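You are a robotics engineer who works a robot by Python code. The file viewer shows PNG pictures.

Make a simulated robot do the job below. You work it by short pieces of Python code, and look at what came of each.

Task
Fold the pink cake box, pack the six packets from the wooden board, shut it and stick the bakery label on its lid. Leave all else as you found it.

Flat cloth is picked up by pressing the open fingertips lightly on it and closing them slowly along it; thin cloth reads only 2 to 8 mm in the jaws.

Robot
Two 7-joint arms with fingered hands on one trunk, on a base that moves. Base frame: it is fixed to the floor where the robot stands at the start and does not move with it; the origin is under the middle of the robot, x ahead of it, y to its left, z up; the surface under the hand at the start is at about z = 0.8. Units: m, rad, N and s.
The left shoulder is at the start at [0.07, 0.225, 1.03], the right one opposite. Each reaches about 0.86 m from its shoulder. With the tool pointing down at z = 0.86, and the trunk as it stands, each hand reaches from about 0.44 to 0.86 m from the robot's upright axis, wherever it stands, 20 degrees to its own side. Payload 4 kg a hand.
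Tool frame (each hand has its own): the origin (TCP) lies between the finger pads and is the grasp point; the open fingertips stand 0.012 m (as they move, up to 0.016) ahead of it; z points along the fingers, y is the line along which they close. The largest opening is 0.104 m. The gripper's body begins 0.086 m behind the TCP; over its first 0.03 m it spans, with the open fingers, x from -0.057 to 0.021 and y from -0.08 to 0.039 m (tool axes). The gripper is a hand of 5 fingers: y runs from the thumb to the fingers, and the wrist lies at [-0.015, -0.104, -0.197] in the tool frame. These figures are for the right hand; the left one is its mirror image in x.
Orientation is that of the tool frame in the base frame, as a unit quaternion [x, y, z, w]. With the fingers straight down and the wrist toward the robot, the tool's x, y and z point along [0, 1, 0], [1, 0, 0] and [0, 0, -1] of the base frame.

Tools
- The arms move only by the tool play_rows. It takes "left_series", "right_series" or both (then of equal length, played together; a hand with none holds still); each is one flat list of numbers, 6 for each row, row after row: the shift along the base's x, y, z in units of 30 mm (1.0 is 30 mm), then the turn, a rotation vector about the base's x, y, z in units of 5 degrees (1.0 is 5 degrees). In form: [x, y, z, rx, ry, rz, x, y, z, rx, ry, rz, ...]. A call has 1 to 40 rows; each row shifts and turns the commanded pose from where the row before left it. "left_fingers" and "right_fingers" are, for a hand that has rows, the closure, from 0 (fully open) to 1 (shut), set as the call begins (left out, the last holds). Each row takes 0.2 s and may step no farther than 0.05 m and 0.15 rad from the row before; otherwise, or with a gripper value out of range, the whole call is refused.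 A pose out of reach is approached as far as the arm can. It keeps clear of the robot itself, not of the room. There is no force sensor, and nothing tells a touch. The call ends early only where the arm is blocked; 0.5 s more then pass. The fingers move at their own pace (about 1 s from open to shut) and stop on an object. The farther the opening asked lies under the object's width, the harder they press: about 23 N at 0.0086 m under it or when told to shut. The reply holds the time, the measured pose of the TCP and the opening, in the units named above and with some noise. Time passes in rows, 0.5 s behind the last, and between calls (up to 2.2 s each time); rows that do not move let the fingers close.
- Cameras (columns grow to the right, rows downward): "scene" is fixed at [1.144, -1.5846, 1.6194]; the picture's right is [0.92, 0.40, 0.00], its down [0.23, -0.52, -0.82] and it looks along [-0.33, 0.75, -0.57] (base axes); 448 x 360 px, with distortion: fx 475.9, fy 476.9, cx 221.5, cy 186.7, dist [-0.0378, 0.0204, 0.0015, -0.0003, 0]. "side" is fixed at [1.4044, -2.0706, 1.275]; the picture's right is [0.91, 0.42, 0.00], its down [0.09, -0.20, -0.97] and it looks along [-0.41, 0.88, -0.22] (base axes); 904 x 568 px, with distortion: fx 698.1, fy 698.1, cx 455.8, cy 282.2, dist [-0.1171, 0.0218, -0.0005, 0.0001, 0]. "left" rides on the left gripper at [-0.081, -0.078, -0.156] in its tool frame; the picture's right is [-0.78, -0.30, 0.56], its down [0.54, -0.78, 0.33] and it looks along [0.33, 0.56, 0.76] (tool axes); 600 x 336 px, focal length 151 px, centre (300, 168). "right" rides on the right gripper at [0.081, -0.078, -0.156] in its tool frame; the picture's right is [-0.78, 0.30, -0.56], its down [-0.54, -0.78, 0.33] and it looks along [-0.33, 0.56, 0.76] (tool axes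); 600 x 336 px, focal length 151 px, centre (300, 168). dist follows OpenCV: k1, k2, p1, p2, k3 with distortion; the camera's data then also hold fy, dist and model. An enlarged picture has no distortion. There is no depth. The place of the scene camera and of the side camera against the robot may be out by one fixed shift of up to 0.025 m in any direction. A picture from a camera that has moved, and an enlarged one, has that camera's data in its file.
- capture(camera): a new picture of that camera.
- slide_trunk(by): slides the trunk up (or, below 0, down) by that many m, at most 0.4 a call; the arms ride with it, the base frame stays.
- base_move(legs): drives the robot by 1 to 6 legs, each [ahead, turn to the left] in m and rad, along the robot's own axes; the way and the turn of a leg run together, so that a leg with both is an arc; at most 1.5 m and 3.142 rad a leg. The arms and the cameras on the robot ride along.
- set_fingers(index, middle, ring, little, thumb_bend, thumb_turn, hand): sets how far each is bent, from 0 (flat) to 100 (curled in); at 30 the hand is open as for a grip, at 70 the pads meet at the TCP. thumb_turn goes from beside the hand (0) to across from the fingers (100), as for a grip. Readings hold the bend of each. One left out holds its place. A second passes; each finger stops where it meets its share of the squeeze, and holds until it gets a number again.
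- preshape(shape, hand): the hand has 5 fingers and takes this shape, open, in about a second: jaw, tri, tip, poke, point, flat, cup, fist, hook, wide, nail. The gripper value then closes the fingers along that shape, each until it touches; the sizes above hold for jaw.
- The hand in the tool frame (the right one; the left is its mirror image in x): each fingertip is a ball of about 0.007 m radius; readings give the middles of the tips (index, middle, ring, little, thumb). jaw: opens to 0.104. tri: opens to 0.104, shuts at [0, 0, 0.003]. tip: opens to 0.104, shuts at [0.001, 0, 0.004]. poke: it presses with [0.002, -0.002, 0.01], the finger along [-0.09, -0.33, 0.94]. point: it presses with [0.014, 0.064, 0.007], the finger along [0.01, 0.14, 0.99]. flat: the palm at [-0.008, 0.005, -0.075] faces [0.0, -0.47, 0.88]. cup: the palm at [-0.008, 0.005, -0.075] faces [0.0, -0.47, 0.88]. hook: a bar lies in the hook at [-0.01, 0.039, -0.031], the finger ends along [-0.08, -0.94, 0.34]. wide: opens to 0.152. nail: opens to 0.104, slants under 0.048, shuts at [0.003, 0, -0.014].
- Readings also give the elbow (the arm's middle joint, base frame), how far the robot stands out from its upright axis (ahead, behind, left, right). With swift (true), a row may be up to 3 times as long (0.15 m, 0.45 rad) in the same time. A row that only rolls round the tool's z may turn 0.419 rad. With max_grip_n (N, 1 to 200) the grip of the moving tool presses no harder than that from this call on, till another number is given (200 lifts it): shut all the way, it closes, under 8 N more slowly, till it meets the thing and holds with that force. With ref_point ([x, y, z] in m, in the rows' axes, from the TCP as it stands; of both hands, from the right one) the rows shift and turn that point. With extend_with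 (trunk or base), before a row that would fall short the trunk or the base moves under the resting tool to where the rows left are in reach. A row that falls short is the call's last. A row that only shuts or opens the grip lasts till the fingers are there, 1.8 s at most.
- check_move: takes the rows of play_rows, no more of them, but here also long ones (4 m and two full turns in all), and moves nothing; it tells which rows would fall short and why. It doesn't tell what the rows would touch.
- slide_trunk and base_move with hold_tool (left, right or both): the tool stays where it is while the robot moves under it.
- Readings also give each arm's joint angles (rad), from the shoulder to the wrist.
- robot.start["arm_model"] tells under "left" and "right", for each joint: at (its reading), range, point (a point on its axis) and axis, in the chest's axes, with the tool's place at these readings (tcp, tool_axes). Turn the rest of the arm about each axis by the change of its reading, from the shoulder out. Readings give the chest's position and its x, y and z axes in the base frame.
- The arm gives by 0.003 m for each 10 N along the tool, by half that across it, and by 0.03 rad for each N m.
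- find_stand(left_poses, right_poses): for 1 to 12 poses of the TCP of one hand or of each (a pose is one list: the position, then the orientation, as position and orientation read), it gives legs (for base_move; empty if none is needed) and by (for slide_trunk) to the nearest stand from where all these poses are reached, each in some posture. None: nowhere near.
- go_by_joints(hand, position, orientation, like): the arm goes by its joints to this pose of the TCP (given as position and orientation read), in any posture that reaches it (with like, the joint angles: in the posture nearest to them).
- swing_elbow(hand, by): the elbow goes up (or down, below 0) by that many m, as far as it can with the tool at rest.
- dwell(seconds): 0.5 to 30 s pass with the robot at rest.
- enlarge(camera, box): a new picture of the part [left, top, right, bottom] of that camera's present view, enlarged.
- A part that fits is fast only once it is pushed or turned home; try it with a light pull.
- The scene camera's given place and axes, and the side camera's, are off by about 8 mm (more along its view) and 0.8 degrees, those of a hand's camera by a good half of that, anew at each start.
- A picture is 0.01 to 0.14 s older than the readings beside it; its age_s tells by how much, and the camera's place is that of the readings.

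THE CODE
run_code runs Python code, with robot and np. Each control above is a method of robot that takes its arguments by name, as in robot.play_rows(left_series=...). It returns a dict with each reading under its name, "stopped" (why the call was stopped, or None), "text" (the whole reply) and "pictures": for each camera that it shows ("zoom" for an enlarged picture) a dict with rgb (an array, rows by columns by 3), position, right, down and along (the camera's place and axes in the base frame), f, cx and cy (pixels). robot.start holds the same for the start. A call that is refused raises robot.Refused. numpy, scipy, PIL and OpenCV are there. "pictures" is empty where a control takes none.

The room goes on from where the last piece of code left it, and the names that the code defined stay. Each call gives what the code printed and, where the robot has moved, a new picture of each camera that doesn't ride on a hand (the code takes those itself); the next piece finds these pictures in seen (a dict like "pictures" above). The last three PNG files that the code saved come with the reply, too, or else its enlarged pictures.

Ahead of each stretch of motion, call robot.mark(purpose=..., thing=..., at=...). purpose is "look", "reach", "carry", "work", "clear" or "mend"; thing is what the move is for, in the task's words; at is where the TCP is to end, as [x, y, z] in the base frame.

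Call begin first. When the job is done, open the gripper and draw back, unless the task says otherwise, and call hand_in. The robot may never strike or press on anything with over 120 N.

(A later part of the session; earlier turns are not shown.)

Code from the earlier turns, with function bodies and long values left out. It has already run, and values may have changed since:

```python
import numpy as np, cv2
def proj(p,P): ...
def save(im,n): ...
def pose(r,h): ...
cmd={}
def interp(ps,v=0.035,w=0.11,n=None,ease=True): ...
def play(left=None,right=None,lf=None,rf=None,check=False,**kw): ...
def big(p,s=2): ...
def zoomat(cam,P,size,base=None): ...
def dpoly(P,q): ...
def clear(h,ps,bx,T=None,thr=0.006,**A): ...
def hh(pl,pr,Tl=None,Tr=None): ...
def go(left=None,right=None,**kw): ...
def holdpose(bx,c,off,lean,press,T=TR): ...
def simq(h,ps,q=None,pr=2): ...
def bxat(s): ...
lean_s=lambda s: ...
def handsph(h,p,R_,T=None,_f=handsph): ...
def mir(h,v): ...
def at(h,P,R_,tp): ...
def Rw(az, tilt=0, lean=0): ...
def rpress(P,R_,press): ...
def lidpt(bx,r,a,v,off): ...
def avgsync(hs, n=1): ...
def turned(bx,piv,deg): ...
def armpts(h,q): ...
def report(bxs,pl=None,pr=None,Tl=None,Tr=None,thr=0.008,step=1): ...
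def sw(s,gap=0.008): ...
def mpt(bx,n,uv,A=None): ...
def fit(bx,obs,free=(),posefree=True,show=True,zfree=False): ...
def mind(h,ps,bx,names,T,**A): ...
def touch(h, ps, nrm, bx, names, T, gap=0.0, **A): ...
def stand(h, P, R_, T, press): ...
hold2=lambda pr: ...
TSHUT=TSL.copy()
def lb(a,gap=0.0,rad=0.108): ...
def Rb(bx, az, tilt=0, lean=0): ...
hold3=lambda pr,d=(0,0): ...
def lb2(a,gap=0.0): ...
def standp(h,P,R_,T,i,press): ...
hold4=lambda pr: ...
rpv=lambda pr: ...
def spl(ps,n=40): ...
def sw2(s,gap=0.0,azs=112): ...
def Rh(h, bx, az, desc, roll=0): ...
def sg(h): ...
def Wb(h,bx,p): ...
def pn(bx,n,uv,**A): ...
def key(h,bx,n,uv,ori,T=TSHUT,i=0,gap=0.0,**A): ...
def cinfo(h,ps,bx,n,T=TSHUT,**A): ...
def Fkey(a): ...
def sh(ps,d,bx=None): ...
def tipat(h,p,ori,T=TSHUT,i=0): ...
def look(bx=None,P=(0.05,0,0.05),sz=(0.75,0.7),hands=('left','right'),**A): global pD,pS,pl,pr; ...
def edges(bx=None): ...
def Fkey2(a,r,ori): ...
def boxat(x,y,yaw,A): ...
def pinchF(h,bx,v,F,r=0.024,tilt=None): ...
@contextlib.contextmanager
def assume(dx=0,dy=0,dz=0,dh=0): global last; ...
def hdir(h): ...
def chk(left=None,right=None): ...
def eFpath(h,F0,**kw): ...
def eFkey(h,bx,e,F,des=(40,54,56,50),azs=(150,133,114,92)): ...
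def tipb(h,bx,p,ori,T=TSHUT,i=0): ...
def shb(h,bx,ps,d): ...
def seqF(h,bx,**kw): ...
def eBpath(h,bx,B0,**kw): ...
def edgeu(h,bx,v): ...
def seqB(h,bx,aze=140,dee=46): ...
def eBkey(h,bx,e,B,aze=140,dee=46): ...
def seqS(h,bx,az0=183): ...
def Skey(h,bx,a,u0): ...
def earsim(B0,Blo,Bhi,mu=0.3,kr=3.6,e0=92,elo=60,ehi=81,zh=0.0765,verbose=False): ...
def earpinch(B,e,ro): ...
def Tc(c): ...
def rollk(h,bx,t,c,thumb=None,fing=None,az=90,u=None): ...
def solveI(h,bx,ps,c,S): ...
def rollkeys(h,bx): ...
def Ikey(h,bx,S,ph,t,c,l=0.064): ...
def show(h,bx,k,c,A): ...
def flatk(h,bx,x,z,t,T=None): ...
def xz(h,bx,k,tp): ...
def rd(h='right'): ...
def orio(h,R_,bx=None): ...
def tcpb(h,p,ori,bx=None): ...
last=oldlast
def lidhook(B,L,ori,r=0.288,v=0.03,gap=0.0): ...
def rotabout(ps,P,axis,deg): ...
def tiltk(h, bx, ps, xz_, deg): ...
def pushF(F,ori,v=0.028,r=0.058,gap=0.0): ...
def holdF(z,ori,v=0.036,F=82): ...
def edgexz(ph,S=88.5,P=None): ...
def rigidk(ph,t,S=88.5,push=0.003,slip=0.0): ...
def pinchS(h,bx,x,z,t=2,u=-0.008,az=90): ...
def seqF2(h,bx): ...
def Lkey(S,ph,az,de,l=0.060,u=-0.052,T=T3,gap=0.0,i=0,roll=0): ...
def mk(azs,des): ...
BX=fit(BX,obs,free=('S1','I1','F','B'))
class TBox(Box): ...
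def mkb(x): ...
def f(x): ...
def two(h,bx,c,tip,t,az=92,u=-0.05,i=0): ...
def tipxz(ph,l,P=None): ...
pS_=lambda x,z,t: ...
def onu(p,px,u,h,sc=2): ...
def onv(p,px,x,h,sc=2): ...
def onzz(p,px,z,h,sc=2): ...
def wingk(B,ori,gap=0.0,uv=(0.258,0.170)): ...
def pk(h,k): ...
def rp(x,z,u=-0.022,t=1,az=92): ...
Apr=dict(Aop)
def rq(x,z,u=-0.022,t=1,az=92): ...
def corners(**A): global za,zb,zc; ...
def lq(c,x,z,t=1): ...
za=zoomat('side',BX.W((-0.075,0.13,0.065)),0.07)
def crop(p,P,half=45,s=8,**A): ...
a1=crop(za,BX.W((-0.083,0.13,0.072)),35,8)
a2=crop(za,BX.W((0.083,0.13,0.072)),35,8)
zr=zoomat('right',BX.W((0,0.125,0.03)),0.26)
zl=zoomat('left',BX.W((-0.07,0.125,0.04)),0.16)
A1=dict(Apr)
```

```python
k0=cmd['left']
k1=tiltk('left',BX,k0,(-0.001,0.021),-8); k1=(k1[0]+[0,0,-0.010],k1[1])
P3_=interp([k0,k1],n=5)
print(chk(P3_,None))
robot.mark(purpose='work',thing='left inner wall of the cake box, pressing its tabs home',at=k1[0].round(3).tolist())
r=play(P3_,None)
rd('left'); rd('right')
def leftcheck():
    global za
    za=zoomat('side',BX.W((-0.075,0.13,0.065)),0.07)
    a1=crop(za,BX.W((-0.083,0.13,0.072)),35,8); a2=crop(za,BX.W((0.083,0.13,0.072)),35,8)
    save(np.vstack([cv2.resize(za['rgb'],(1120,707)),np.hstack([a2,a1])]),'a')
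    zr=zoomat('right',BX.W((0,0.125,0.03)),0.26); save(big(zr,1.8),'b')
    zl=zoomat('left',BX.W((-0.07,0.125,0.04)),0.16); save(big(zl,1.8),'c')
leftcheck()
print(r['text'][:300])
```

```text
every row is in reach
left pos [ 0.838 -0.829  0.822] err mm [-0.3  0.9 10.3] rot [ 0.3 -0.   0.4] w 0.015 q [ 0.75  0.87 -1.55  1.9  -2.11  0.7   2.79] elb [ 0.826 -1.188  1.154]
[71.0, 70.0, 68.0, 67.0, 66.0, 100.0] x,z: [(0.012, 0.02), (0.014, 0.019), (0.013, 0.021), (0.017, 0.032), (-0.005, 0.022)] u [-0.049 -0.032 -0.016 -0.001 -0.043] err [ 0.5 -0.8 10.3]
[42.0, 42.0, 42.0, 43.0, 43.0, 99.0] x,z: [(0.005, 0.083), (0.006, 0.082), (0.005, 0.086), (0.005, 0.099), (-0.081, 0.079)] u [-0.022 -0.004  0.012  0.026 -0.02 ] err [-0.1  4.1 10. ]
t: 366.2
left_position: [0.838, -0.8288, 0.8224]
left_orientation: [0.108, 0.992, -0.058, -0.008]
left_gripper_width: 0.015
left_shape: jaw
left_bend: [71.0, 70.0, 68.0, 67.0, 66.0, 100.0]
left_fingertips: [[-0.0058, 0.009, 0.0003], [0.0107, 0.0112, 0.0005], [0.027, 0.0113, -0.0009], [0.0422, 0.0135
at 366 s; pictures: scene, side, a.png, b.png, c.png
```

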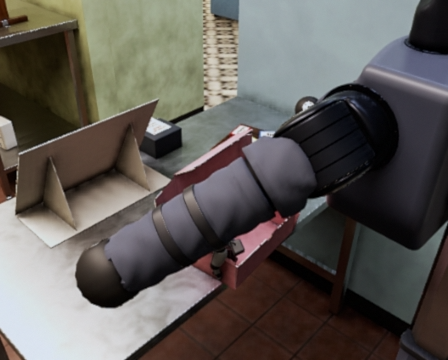

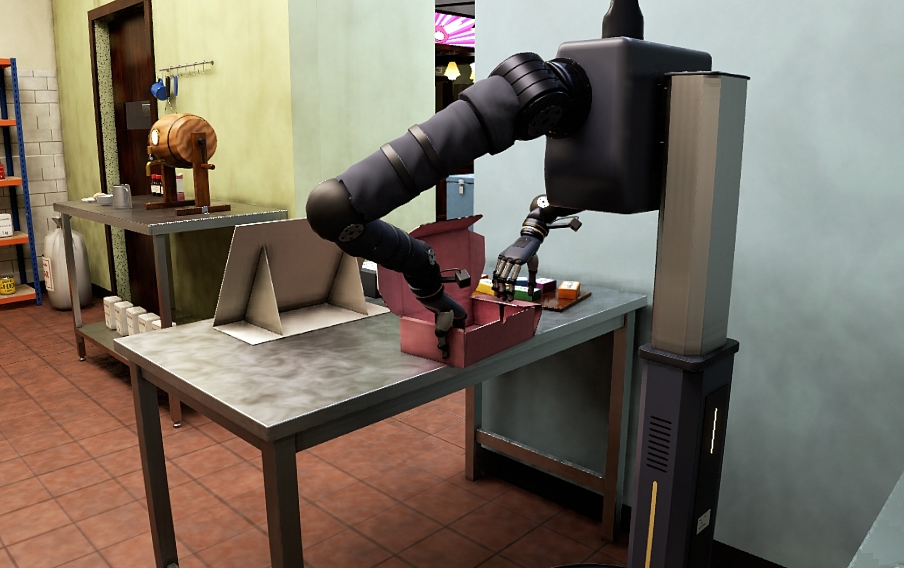

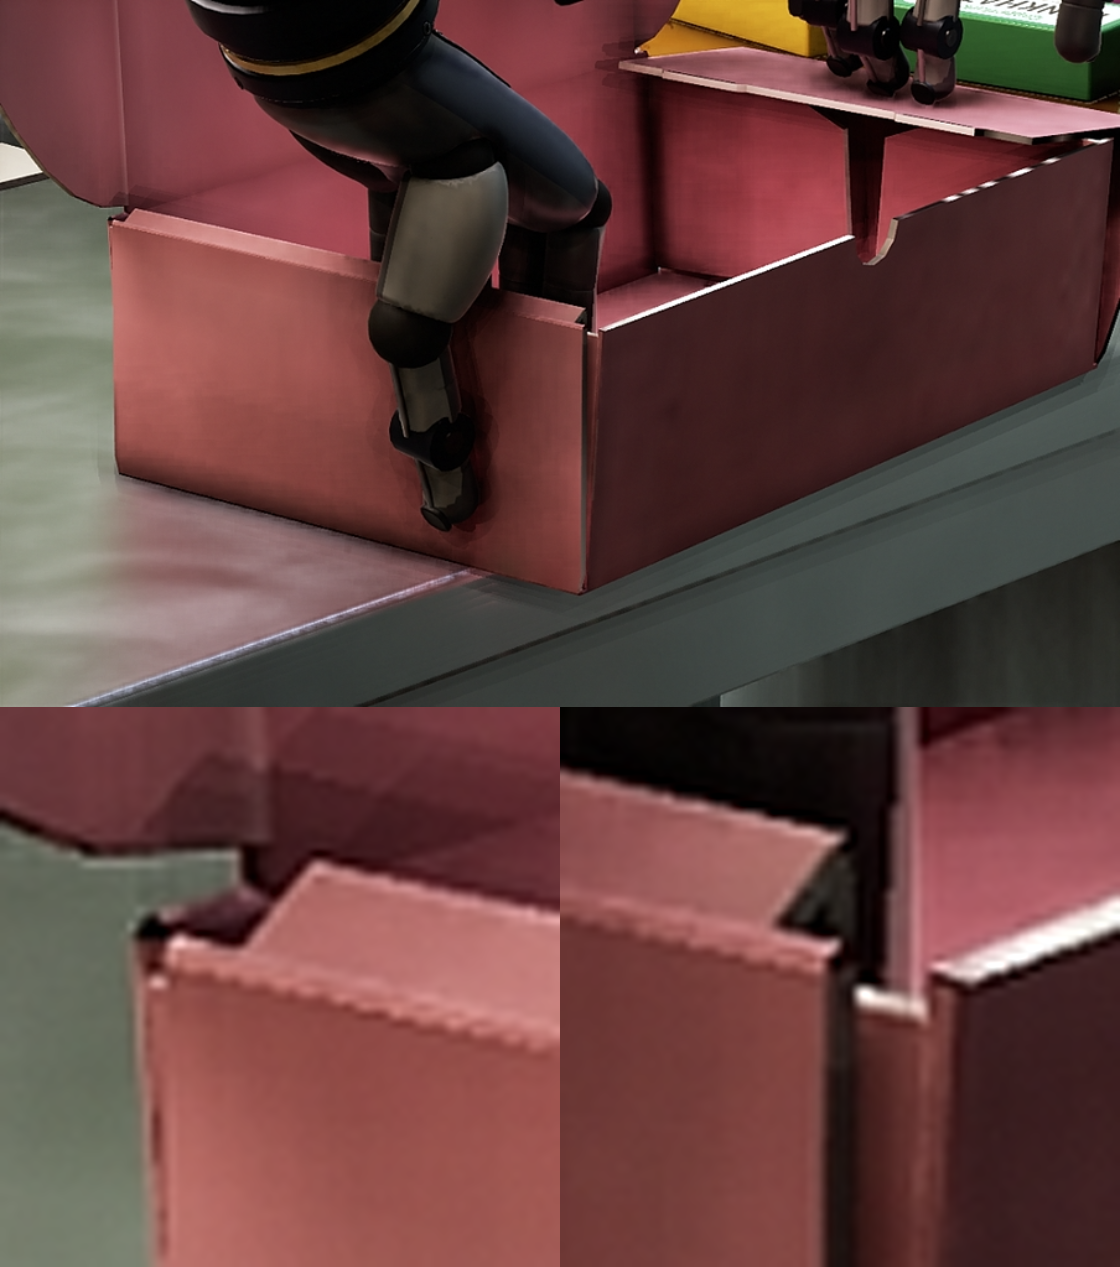

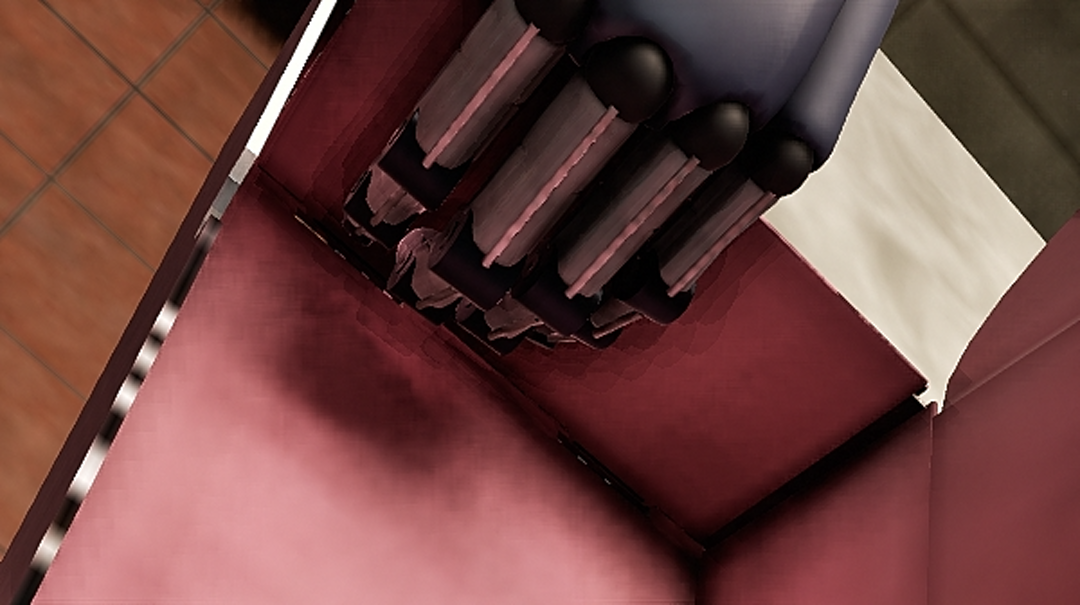

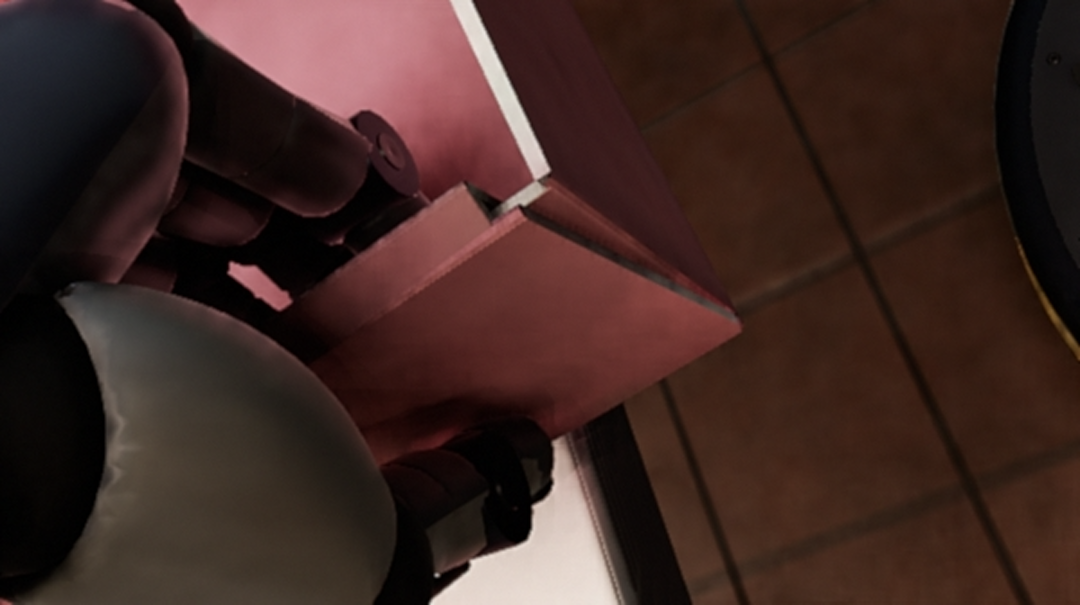

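```python
def bright(im,g=0.5): return (255*(im/255.)**g).astype(np.uint8)
zr=zoomat('right',BX.W((0.045,0.125,0.003)),0.10); 
im=bright(big(zr,2.0),0.45); save(im,'a')
zr2=zoomat('right',BX.W((-0.05,0.125,0.003)),0.10); save(bright(big(zr2,2.0),0.45),'b')
print(zr['f'],BX.loc(zr['position']))
zs=zoomat('side',BX.W((0.045,-0.125,0.003)),0.05); save(bright(zs['rgb'],0.6),'c')
```

```text
904.0 [-0.104 -0.254  0.234]
at 366 s; pictures: a.png, b.png, c.png
```

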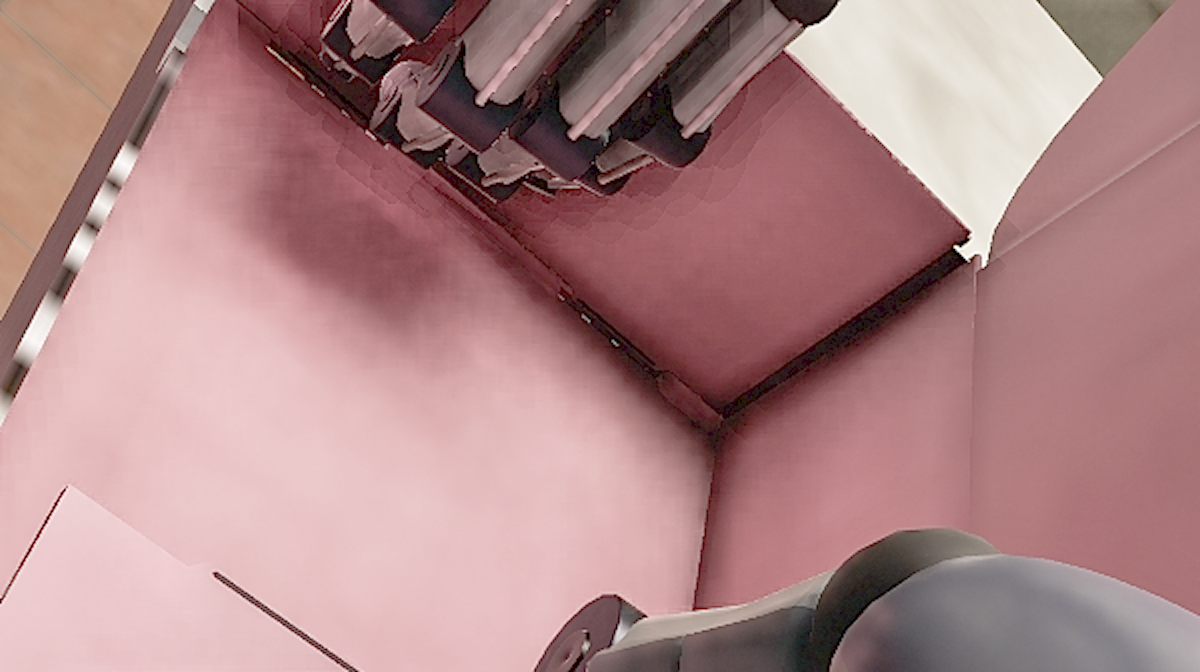

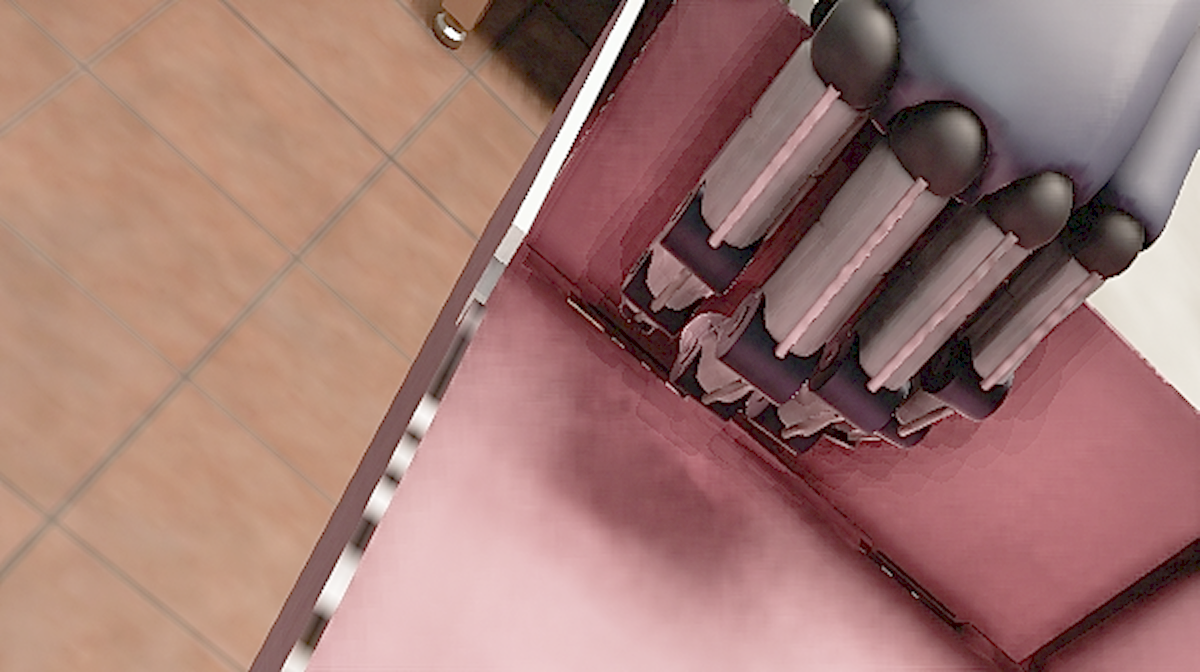

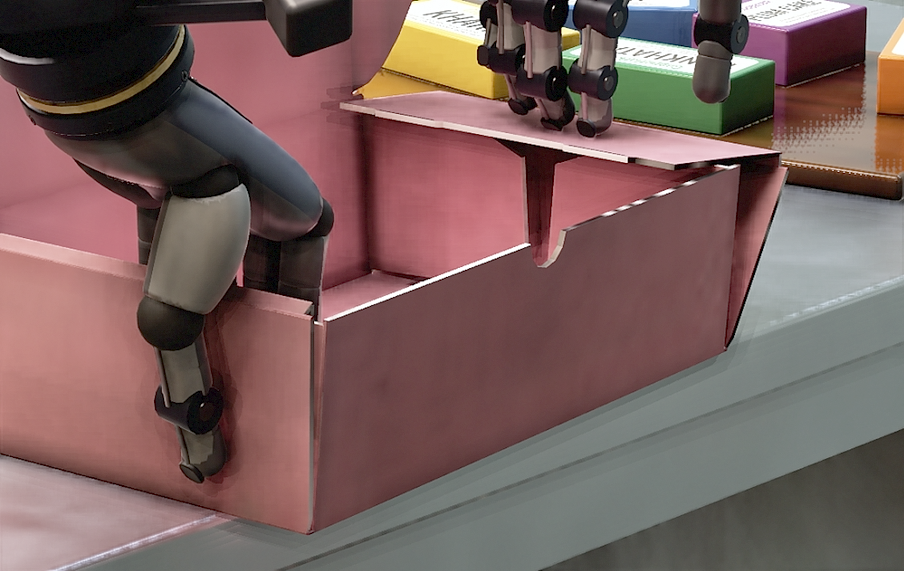

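```python
P0=BX.W((0.055,0.126,0.003))
c=proj(zr,P0[None])[0]; x,y=int(c[0]),int(c[1]); hf=60; s=9
im=bright(cv2.resize(zr['rgb'][y-45:y+45,x-hf:x+hf],None,fx=s,fy=s,interpolation=cv2.INTER_CUBIC),0.42).copy()
im2=im.copy()
def pp(P): q=proj(zr,BX.W(P)[None])[0]; return (int((q[0]-(x-hf)+0.5)*s),int((q[1]-(y-45)+0.5)*s))
for v,z,col in [(0.1266,0.002,(0,255,0)),(0.1266,0.005,(255,255,0)),(0.1266,0.008,(0,255,255))]:
    cv2.line(im2,pp((0.06,v+0.0015,z)),pp((0.085,v+0.0015,z)),col,1)
save(im,'a'); save(im2,'b')
```

```text
at 366 s; pictures: a.png, b.png
```

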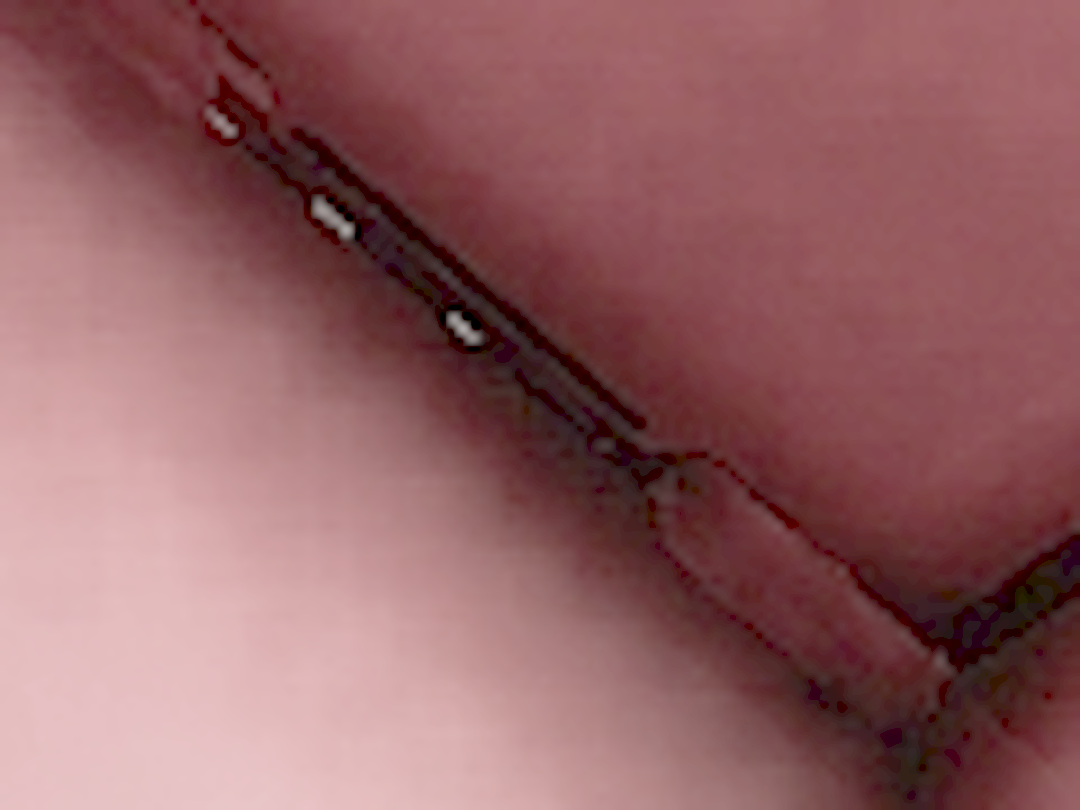

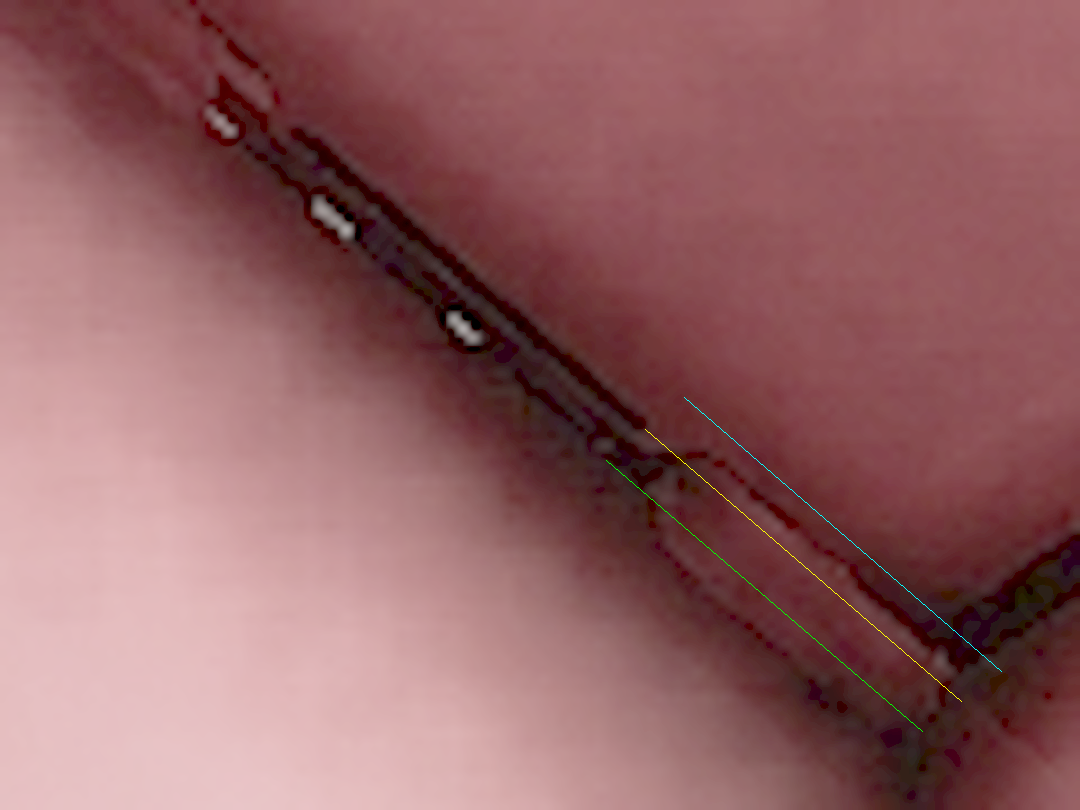

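```python
za=zoomat('side',BX.W((-0.02,0.13,0.085)),0.07)
s=2.6; x0,y0=250,100
im=bright(cv2.resize(za['rgb'][y0:y0+330,x0:x0+420],None,fx=s,fy=s,interpolation=cv2.INTER_CUBIC),0.55).copy()
def pp(P): q=proj(za,np.array(P)[None])[0]; return (int((q[0]-x0+0.5)*s),int((q[1]-y0+0.5)*s))
pL,RL=pose(last,'left')
for y,col in [(0.005,(0,255,0)),(0.02,(255,255,0)),(-0.01,(0,255,255))]:
    z=-0.075+(y-0.005)*0.534
    a_,b_=pL+RL@np.array([-0.015,y,z]),pL+RL@np.array([0.05,y,z]); cv2.line(im,pp(a_),pp(b_),col,1); print(y,BX.loc(a_).round(3),BX.loc(b_).round(3))
for u in np.arange(-0.04,0.061,0.02):
    cv2.line(im,pp(BX.W((u,0.128,0.078))),pp(BX.W((u,0.128,0.108))),(255,255,255),1)
save(im,'a')
zl=zoomat('left',pL+RL@np.array([0.02,0.0,-0.06]),0.14); save(bright(big(zl,1.8),0.55),'b')
```

```text
0.005 [-0.058  0.116  0.095] [0.007 0.117 0.095]
0.02 [-0.058  0.102  0.085] [0.007 0.103 0.085]
-0.01 [-0.059  0.13   0.104] [0.006 0.131 0.105]
at 366 s; pictures: a.png, b.png
```

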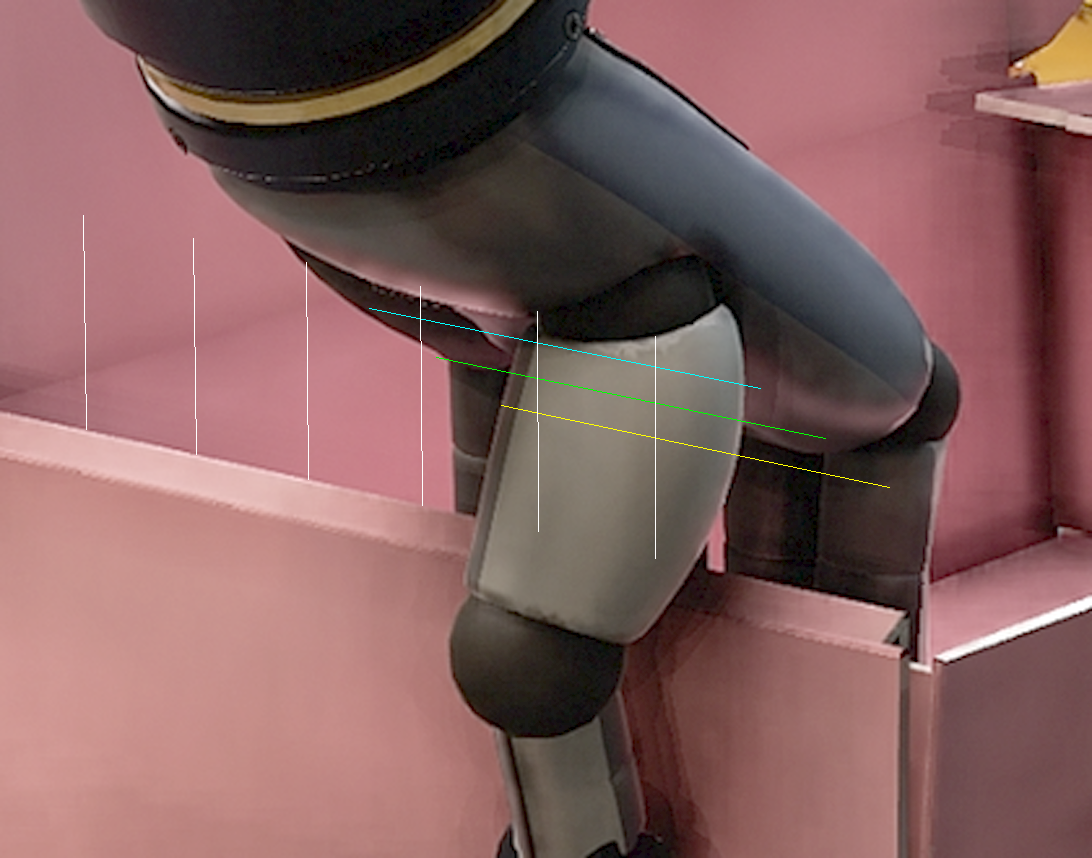

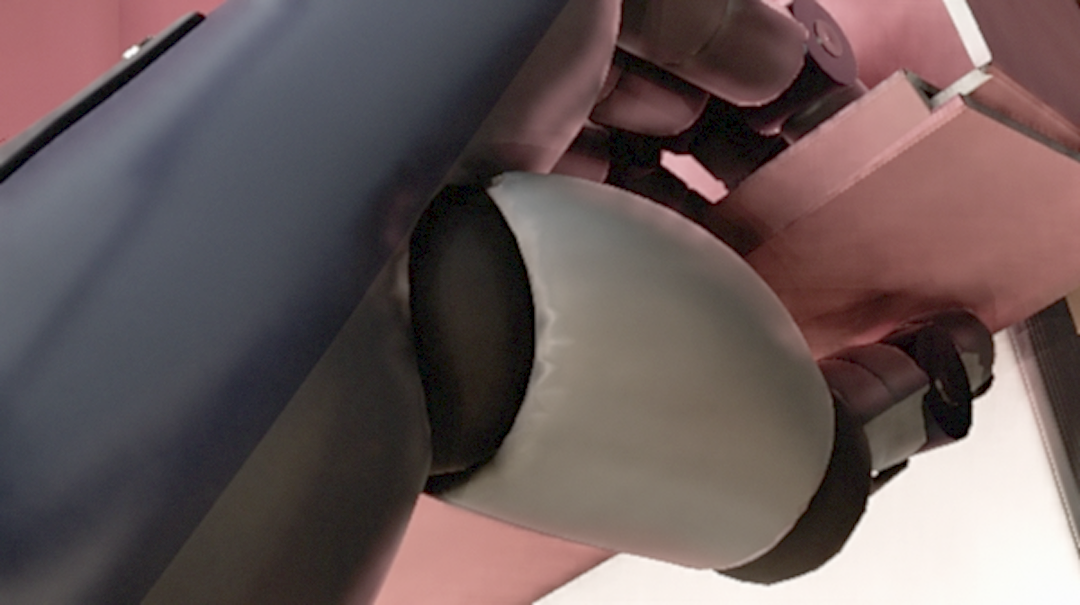

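```python
def palmk(h,bx,x,z,tilt,th,u=-0.044,az=90):
    k=pinchS(h,bx,x,z,tilt,u=u,az=az)
    return rotabout(k,k[0],bx.R[:,1],th)
def palmpt(h,bx,k,xt=-0.045):
    ys=np.linspace(-0.02,0.035,56); P=np.array([k[0]+k[1]@mir(h,np.array([xt,y,-0.075+(y-0.005)*0.534])) for y in ys]); L=bx.loc(P); x=0.1325-sg(h)*L[:,1]
    i=np.abs(x-0.0045).argmin(); return L[i].round(4),round(ys[i],3)
print('now',palmpt('left',BX,pose(last,'left')))
kq=palmk('left',BX,0.002,0.008,9,19,az=91)
print(pk('left',kq),palmpt('left',BX,kq),[xz('left',BX,kq,t) for t in TSHUT])
kq2=(kq[0]+[0,0,0.014],kq[1])
print({k:v for k,v in clear('left',kq2,BX,None,0.02,**A1).items() if k[0] in 'BLTWbt'})
PQ=interp([cmd['left'],kq],w=0.06)
print(len(PQ),chk(PQ,None))
print(BX.loc(kq2[0]+kq2[1]@mir('left',np.array([-0.015,-0.104,-0.197]))))
```

```text
now (array([0.001, 0.128, 0.103]), np.float64(-0.007))
([-0.044, 0.13, 0.008], [67.0, 50.0, 30.0]) (array([0.022, 0.128, 0.061]), np.float64(0.014)) [(0.006, 0.007), (0.004, 0.002), (0.005, -0.001), (0.003, 0.006), (0.003, 0.007)]
{'base:f3tip': 14, 'base:thtip': 14, 'base:f1tip': 12, 'base:f2tip': 8, 'base:f0tip': 17, 'table:f2tip': 10}
9 every row is in reach
[0.026 0.264 0.186]
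at 366 s; pictures: scene, side
```

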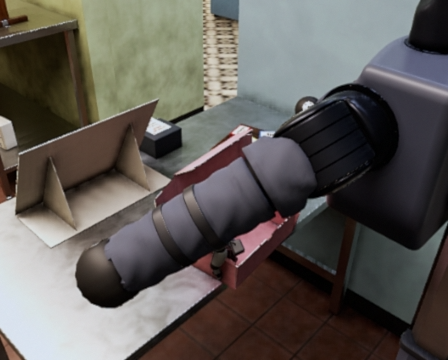

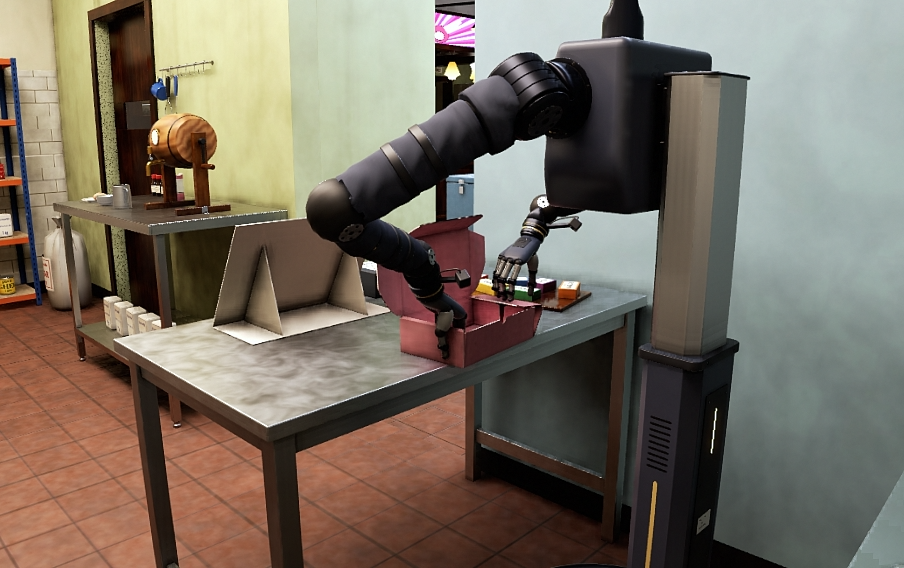

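```python
robot.mark(purpose='work',thing='left inner wall of the cake box, pressing its top down',at=kq[0].round(3).tolist())
r=play(PQ,None)
rd('left'); rd('right'); print(palmpt('left',BX,pose(last,'left')))
leftcheck()
```

```text
left pos [ 0.837 -0.832  0.819] err mm [-1.4 -1.8  9.2] rot [-0.1  2.3 -1.3] w 0.0139 q [ 0.69  0.86 -1.44  1.62 -1.23  0.71  2.06] elb [ 0.834 -1.188  1.144]
[70.0, 70.0, 68.0, 68.0, 66.0, 100.0] x,z: [(0.009, 0.018), (0.011, 0.015), (0.011, 0.012), (0.011, 0.017), (-0.008, 0.016)] u [-0.048 -0.032 -0.016  0.002 -0.045] err [1.  2.1 9.2]
[42.0, 42.0, 42.0, 43.0, 43.0, 99.0] x,z: [(0.007, 0.083), (0.005, 0.082), (0.005, 0.087), (0.005, 0.1), (-0.081, 0.08)] u [-0.021 -0.003  0.013  0.027 -0.019] err [ 0.3  3.9 10.3]
(array([0.021, 0.129, 0.073]), np.float64(0.014))
at 368 s; pictures: scene, side, a.png, b.png, c.png
```

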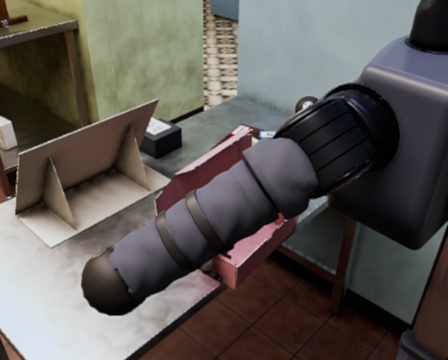

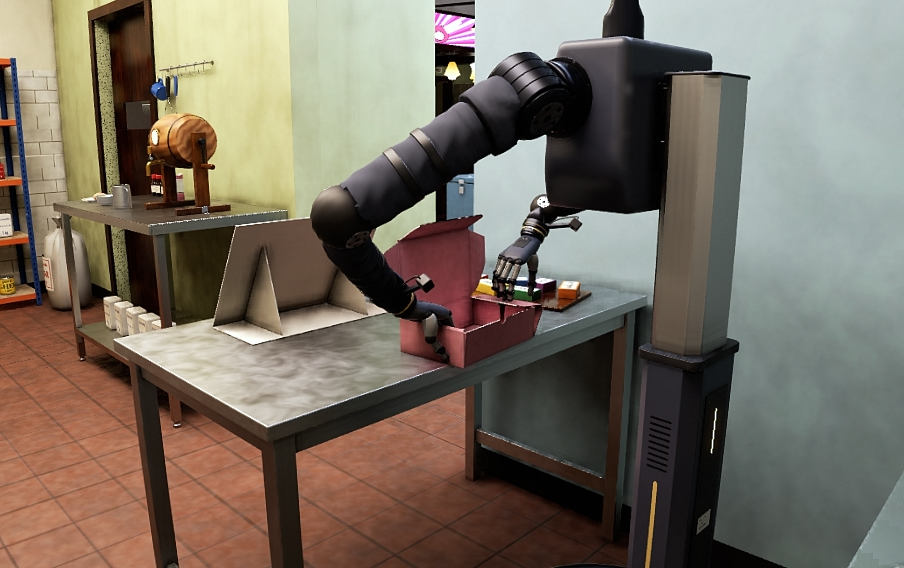

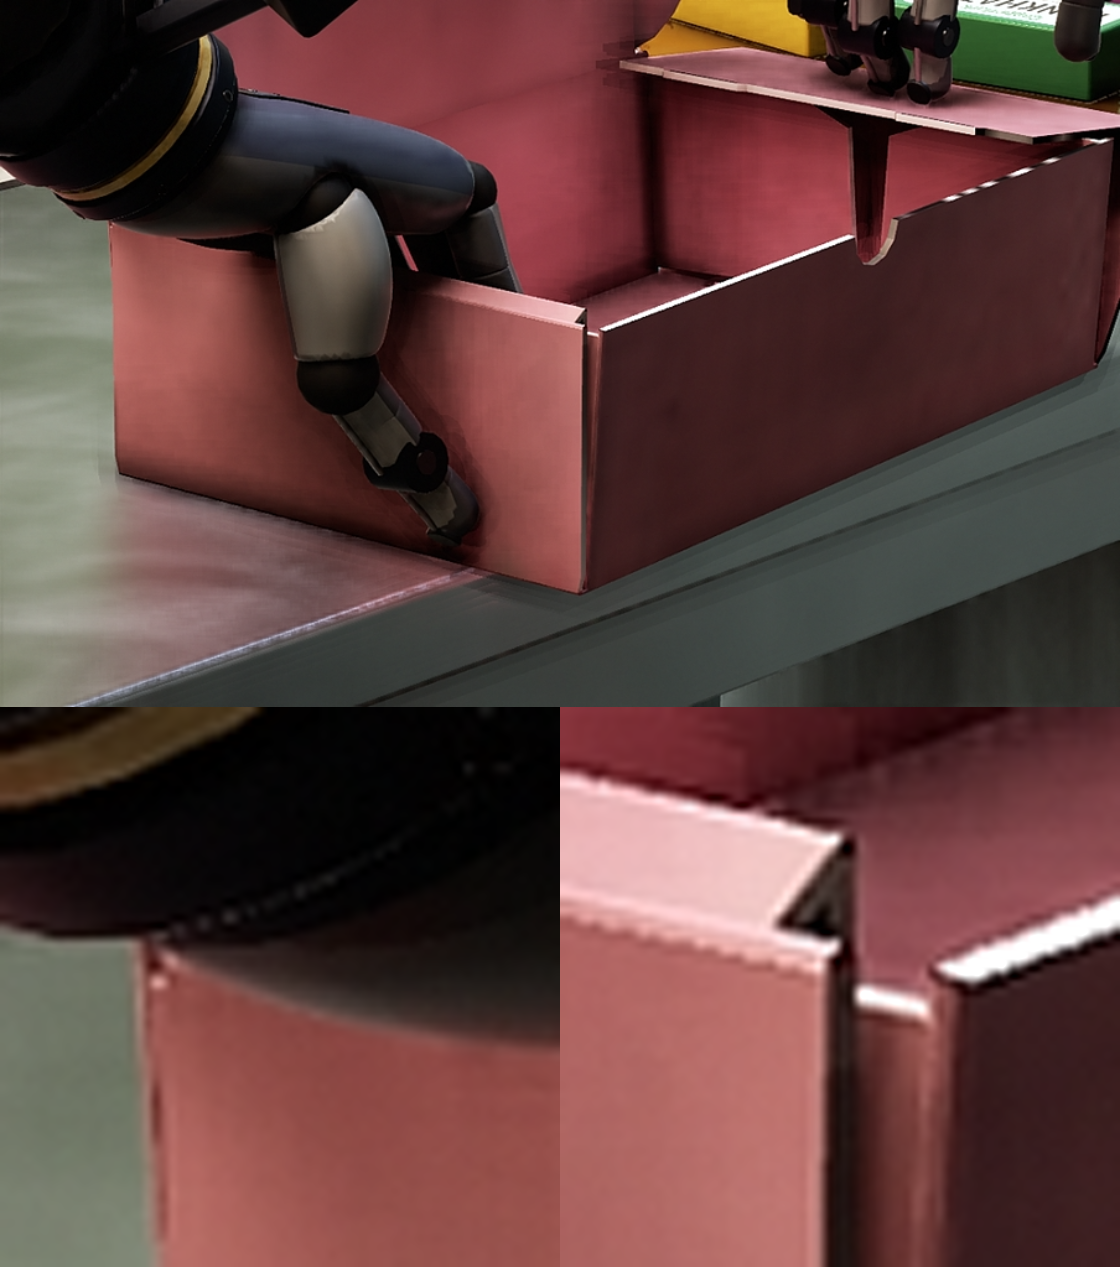

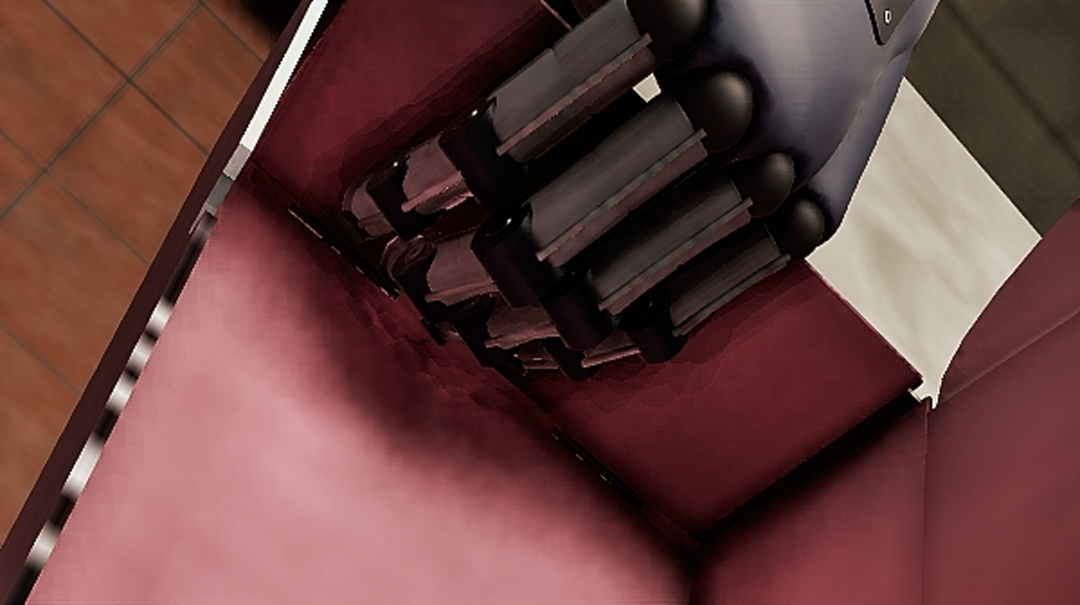

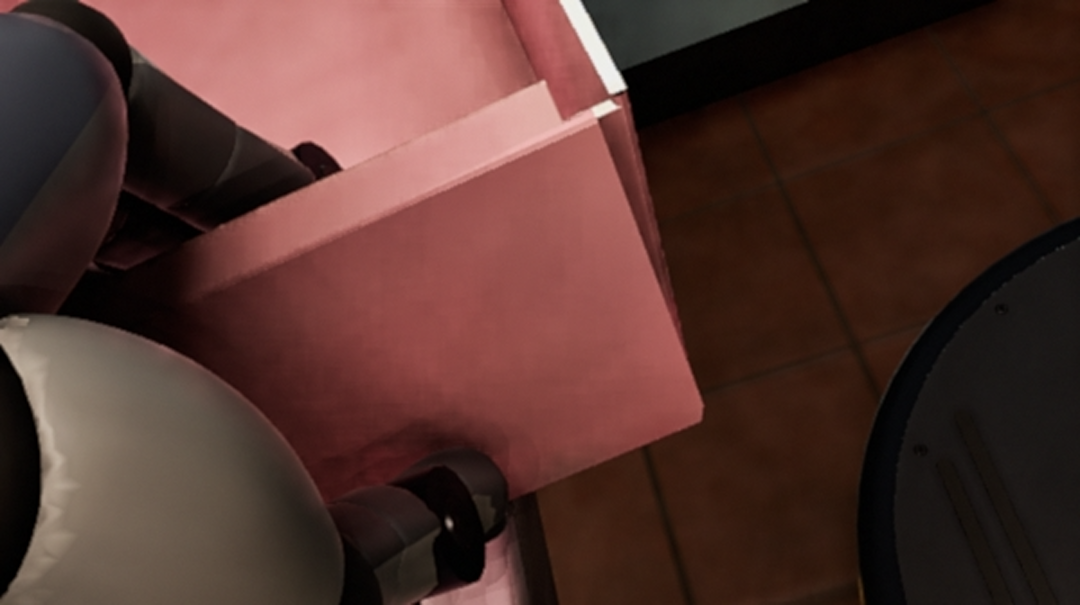

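```python
def cropb(p,P,hw=60,hh_=45,s=9,g=0.45):
    c=proj(p,np.array(P)[None])[0]; x,y=int(c[0]),int(c[1])
    return bright(cv2.resize(p['rgb'][y-hh_:y+hh_,x-hw:x+hw],None,fx=s,fy=s,interpolation=cv2.INTER_CUBIC),g).copy()
zr=zoomat('right',BX.W((0.045,0.125,0.003)),0.10); save(cropb(zr,BX.W((0.055,0.126,0.003))),'a')
zs=zoomat('side',BX.W((-0.07,-0.13,0.07)),0.05); save(cropb(zs,BX.W((-0.075,-0.135,0.07)),80,45,7,0.55),'b')
zr3=zoomat('right',BX.W((-0.085,-0.14,0.07)),0.06); save(bright(big(zr3,1.9),0.5),'c')
```

```text
at 368 s; pictures: a.png, b.png, c.png
```

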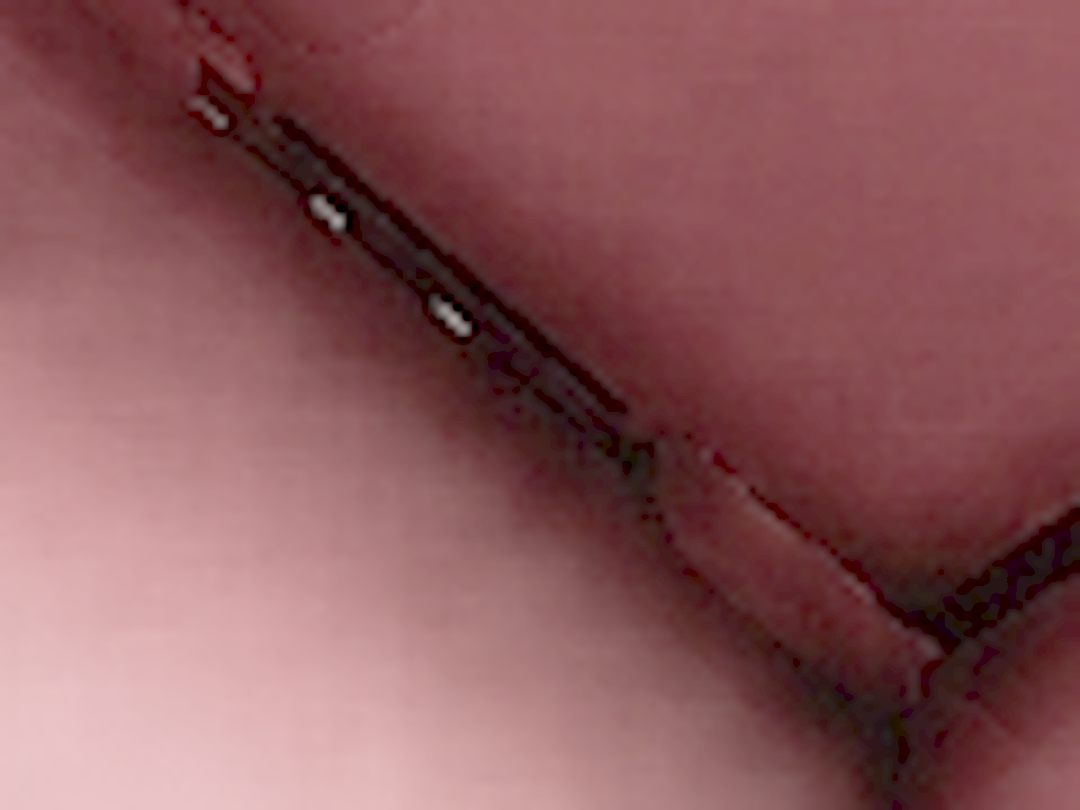

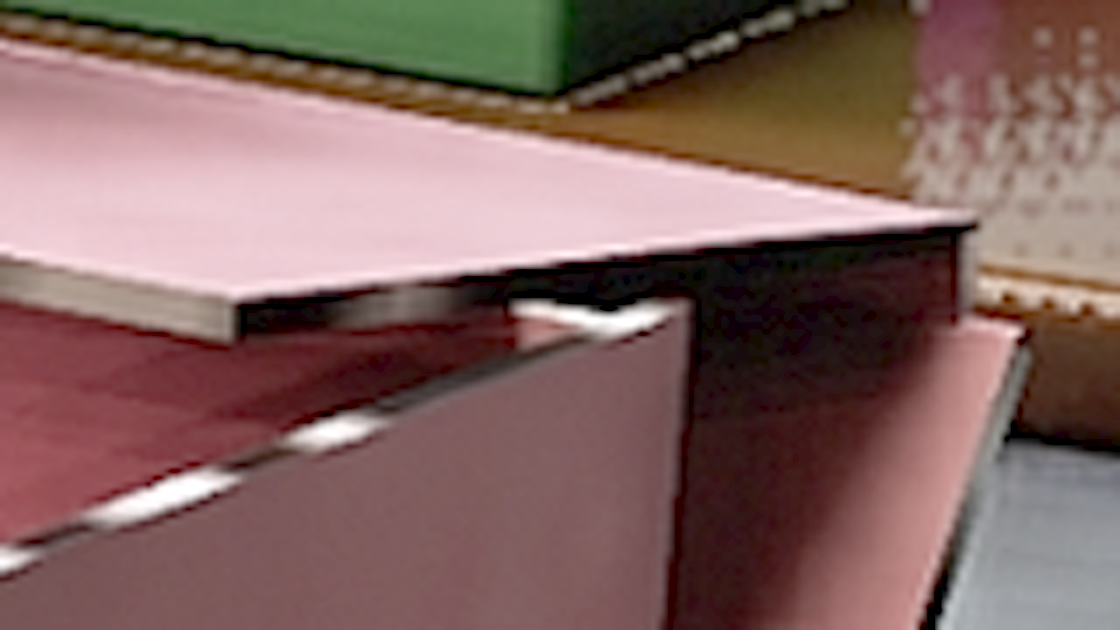

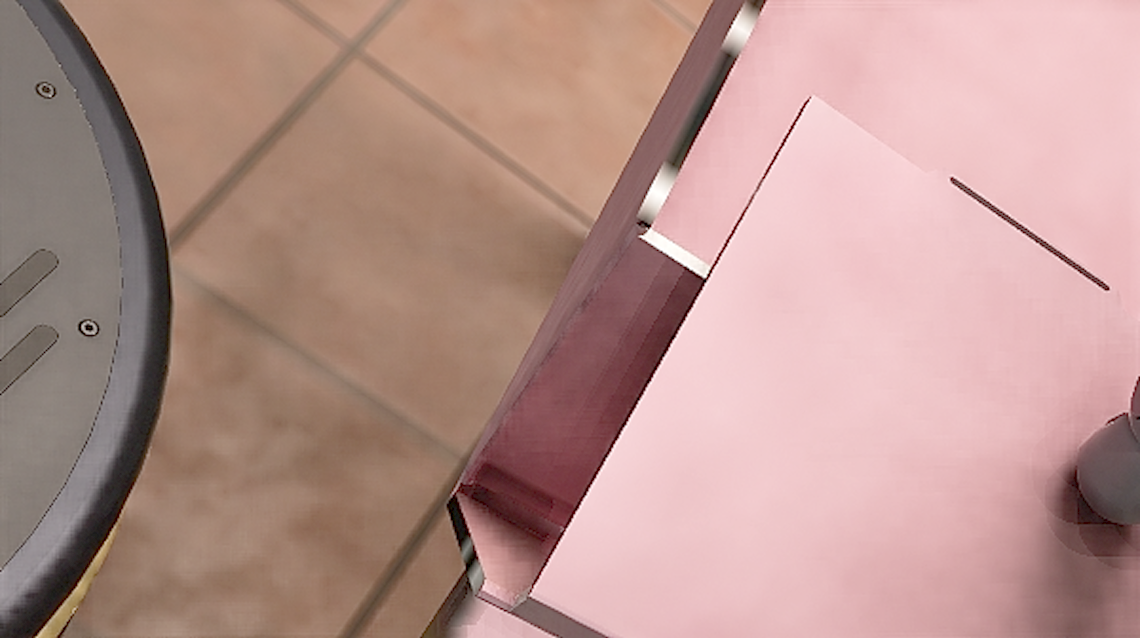

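```python
kq3=palmk('left',BX,0.002,0.003,9,24.5,az=91)
PQ=interp([cmd['left'],kq3],n=4)
print(chk(PQ,None))
robot.mark(purpose='work',thing='left inner wall of the cake box, pressing its top down',at=kq3[0].round(3).tolist())
r=play(PQ,None)
rd('left'); rd('right'); print(palmpt('left',BX,pose(last,'left')))
def leftcheck():
    global za,zr
    za=zoomat('side',BX.W((-0.075,0.13,0.065)),0.07)
    a1=crop(za,BX.W((-0.083,0.13,0.072)),35,8); a2=crop(za,BX.W((0.083,0.13,0.072)),35,8)
    save(np.vstack([cv2.resize(za['rgb'],(1120,707)),np.hstack([a2,a1])]),'a')
    zr=zoomat('right',BX.W((0.045,0.125,0.003)),0.10); save(cropb(zr,BX.W((0.055,0.126,0.003))),'b')
leftcheck()
```

```text
every row is in reach
left pos [ 0.837 -0.831  0.819] err mm [-1.  -1.4 14.3] rot [ 1.   5.2 -1. ] w 0.0133 q [ 0.69  0.84 -1.43  1.58 -1.18  0.75  2.04] elb [ 0.833 -1.184  1.14 ]
[70.0, 70.0, 69.0, 68.0, 66.0, 100.0] x,z: [(0.01, 0.018), (0.011, 0.015), (0.011, 0.011), (0.011, 0.016), (-0.007, 0.015)] u [-0.048 -0.033 -0.016  0.001 -0.044] err [ 0.7  1.6 14.3]
[42.0, 42.0, 42.0, 43.0, 43.0, 99.0] x,z: [(0.005, 0.082), (0.005, 0.083), (0.005, 0.087), (0.005, 0.1), (-0.081, 0.08)] u [-0.022 -0.004  0.012  0.026 -0.02 ] err [-0.6  4.1 10.5]
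(array([0.023, 0.128, 0.07 ]), np.float64(0.015))
at 370 s; pictures: scene, side, a.png, b.png
```

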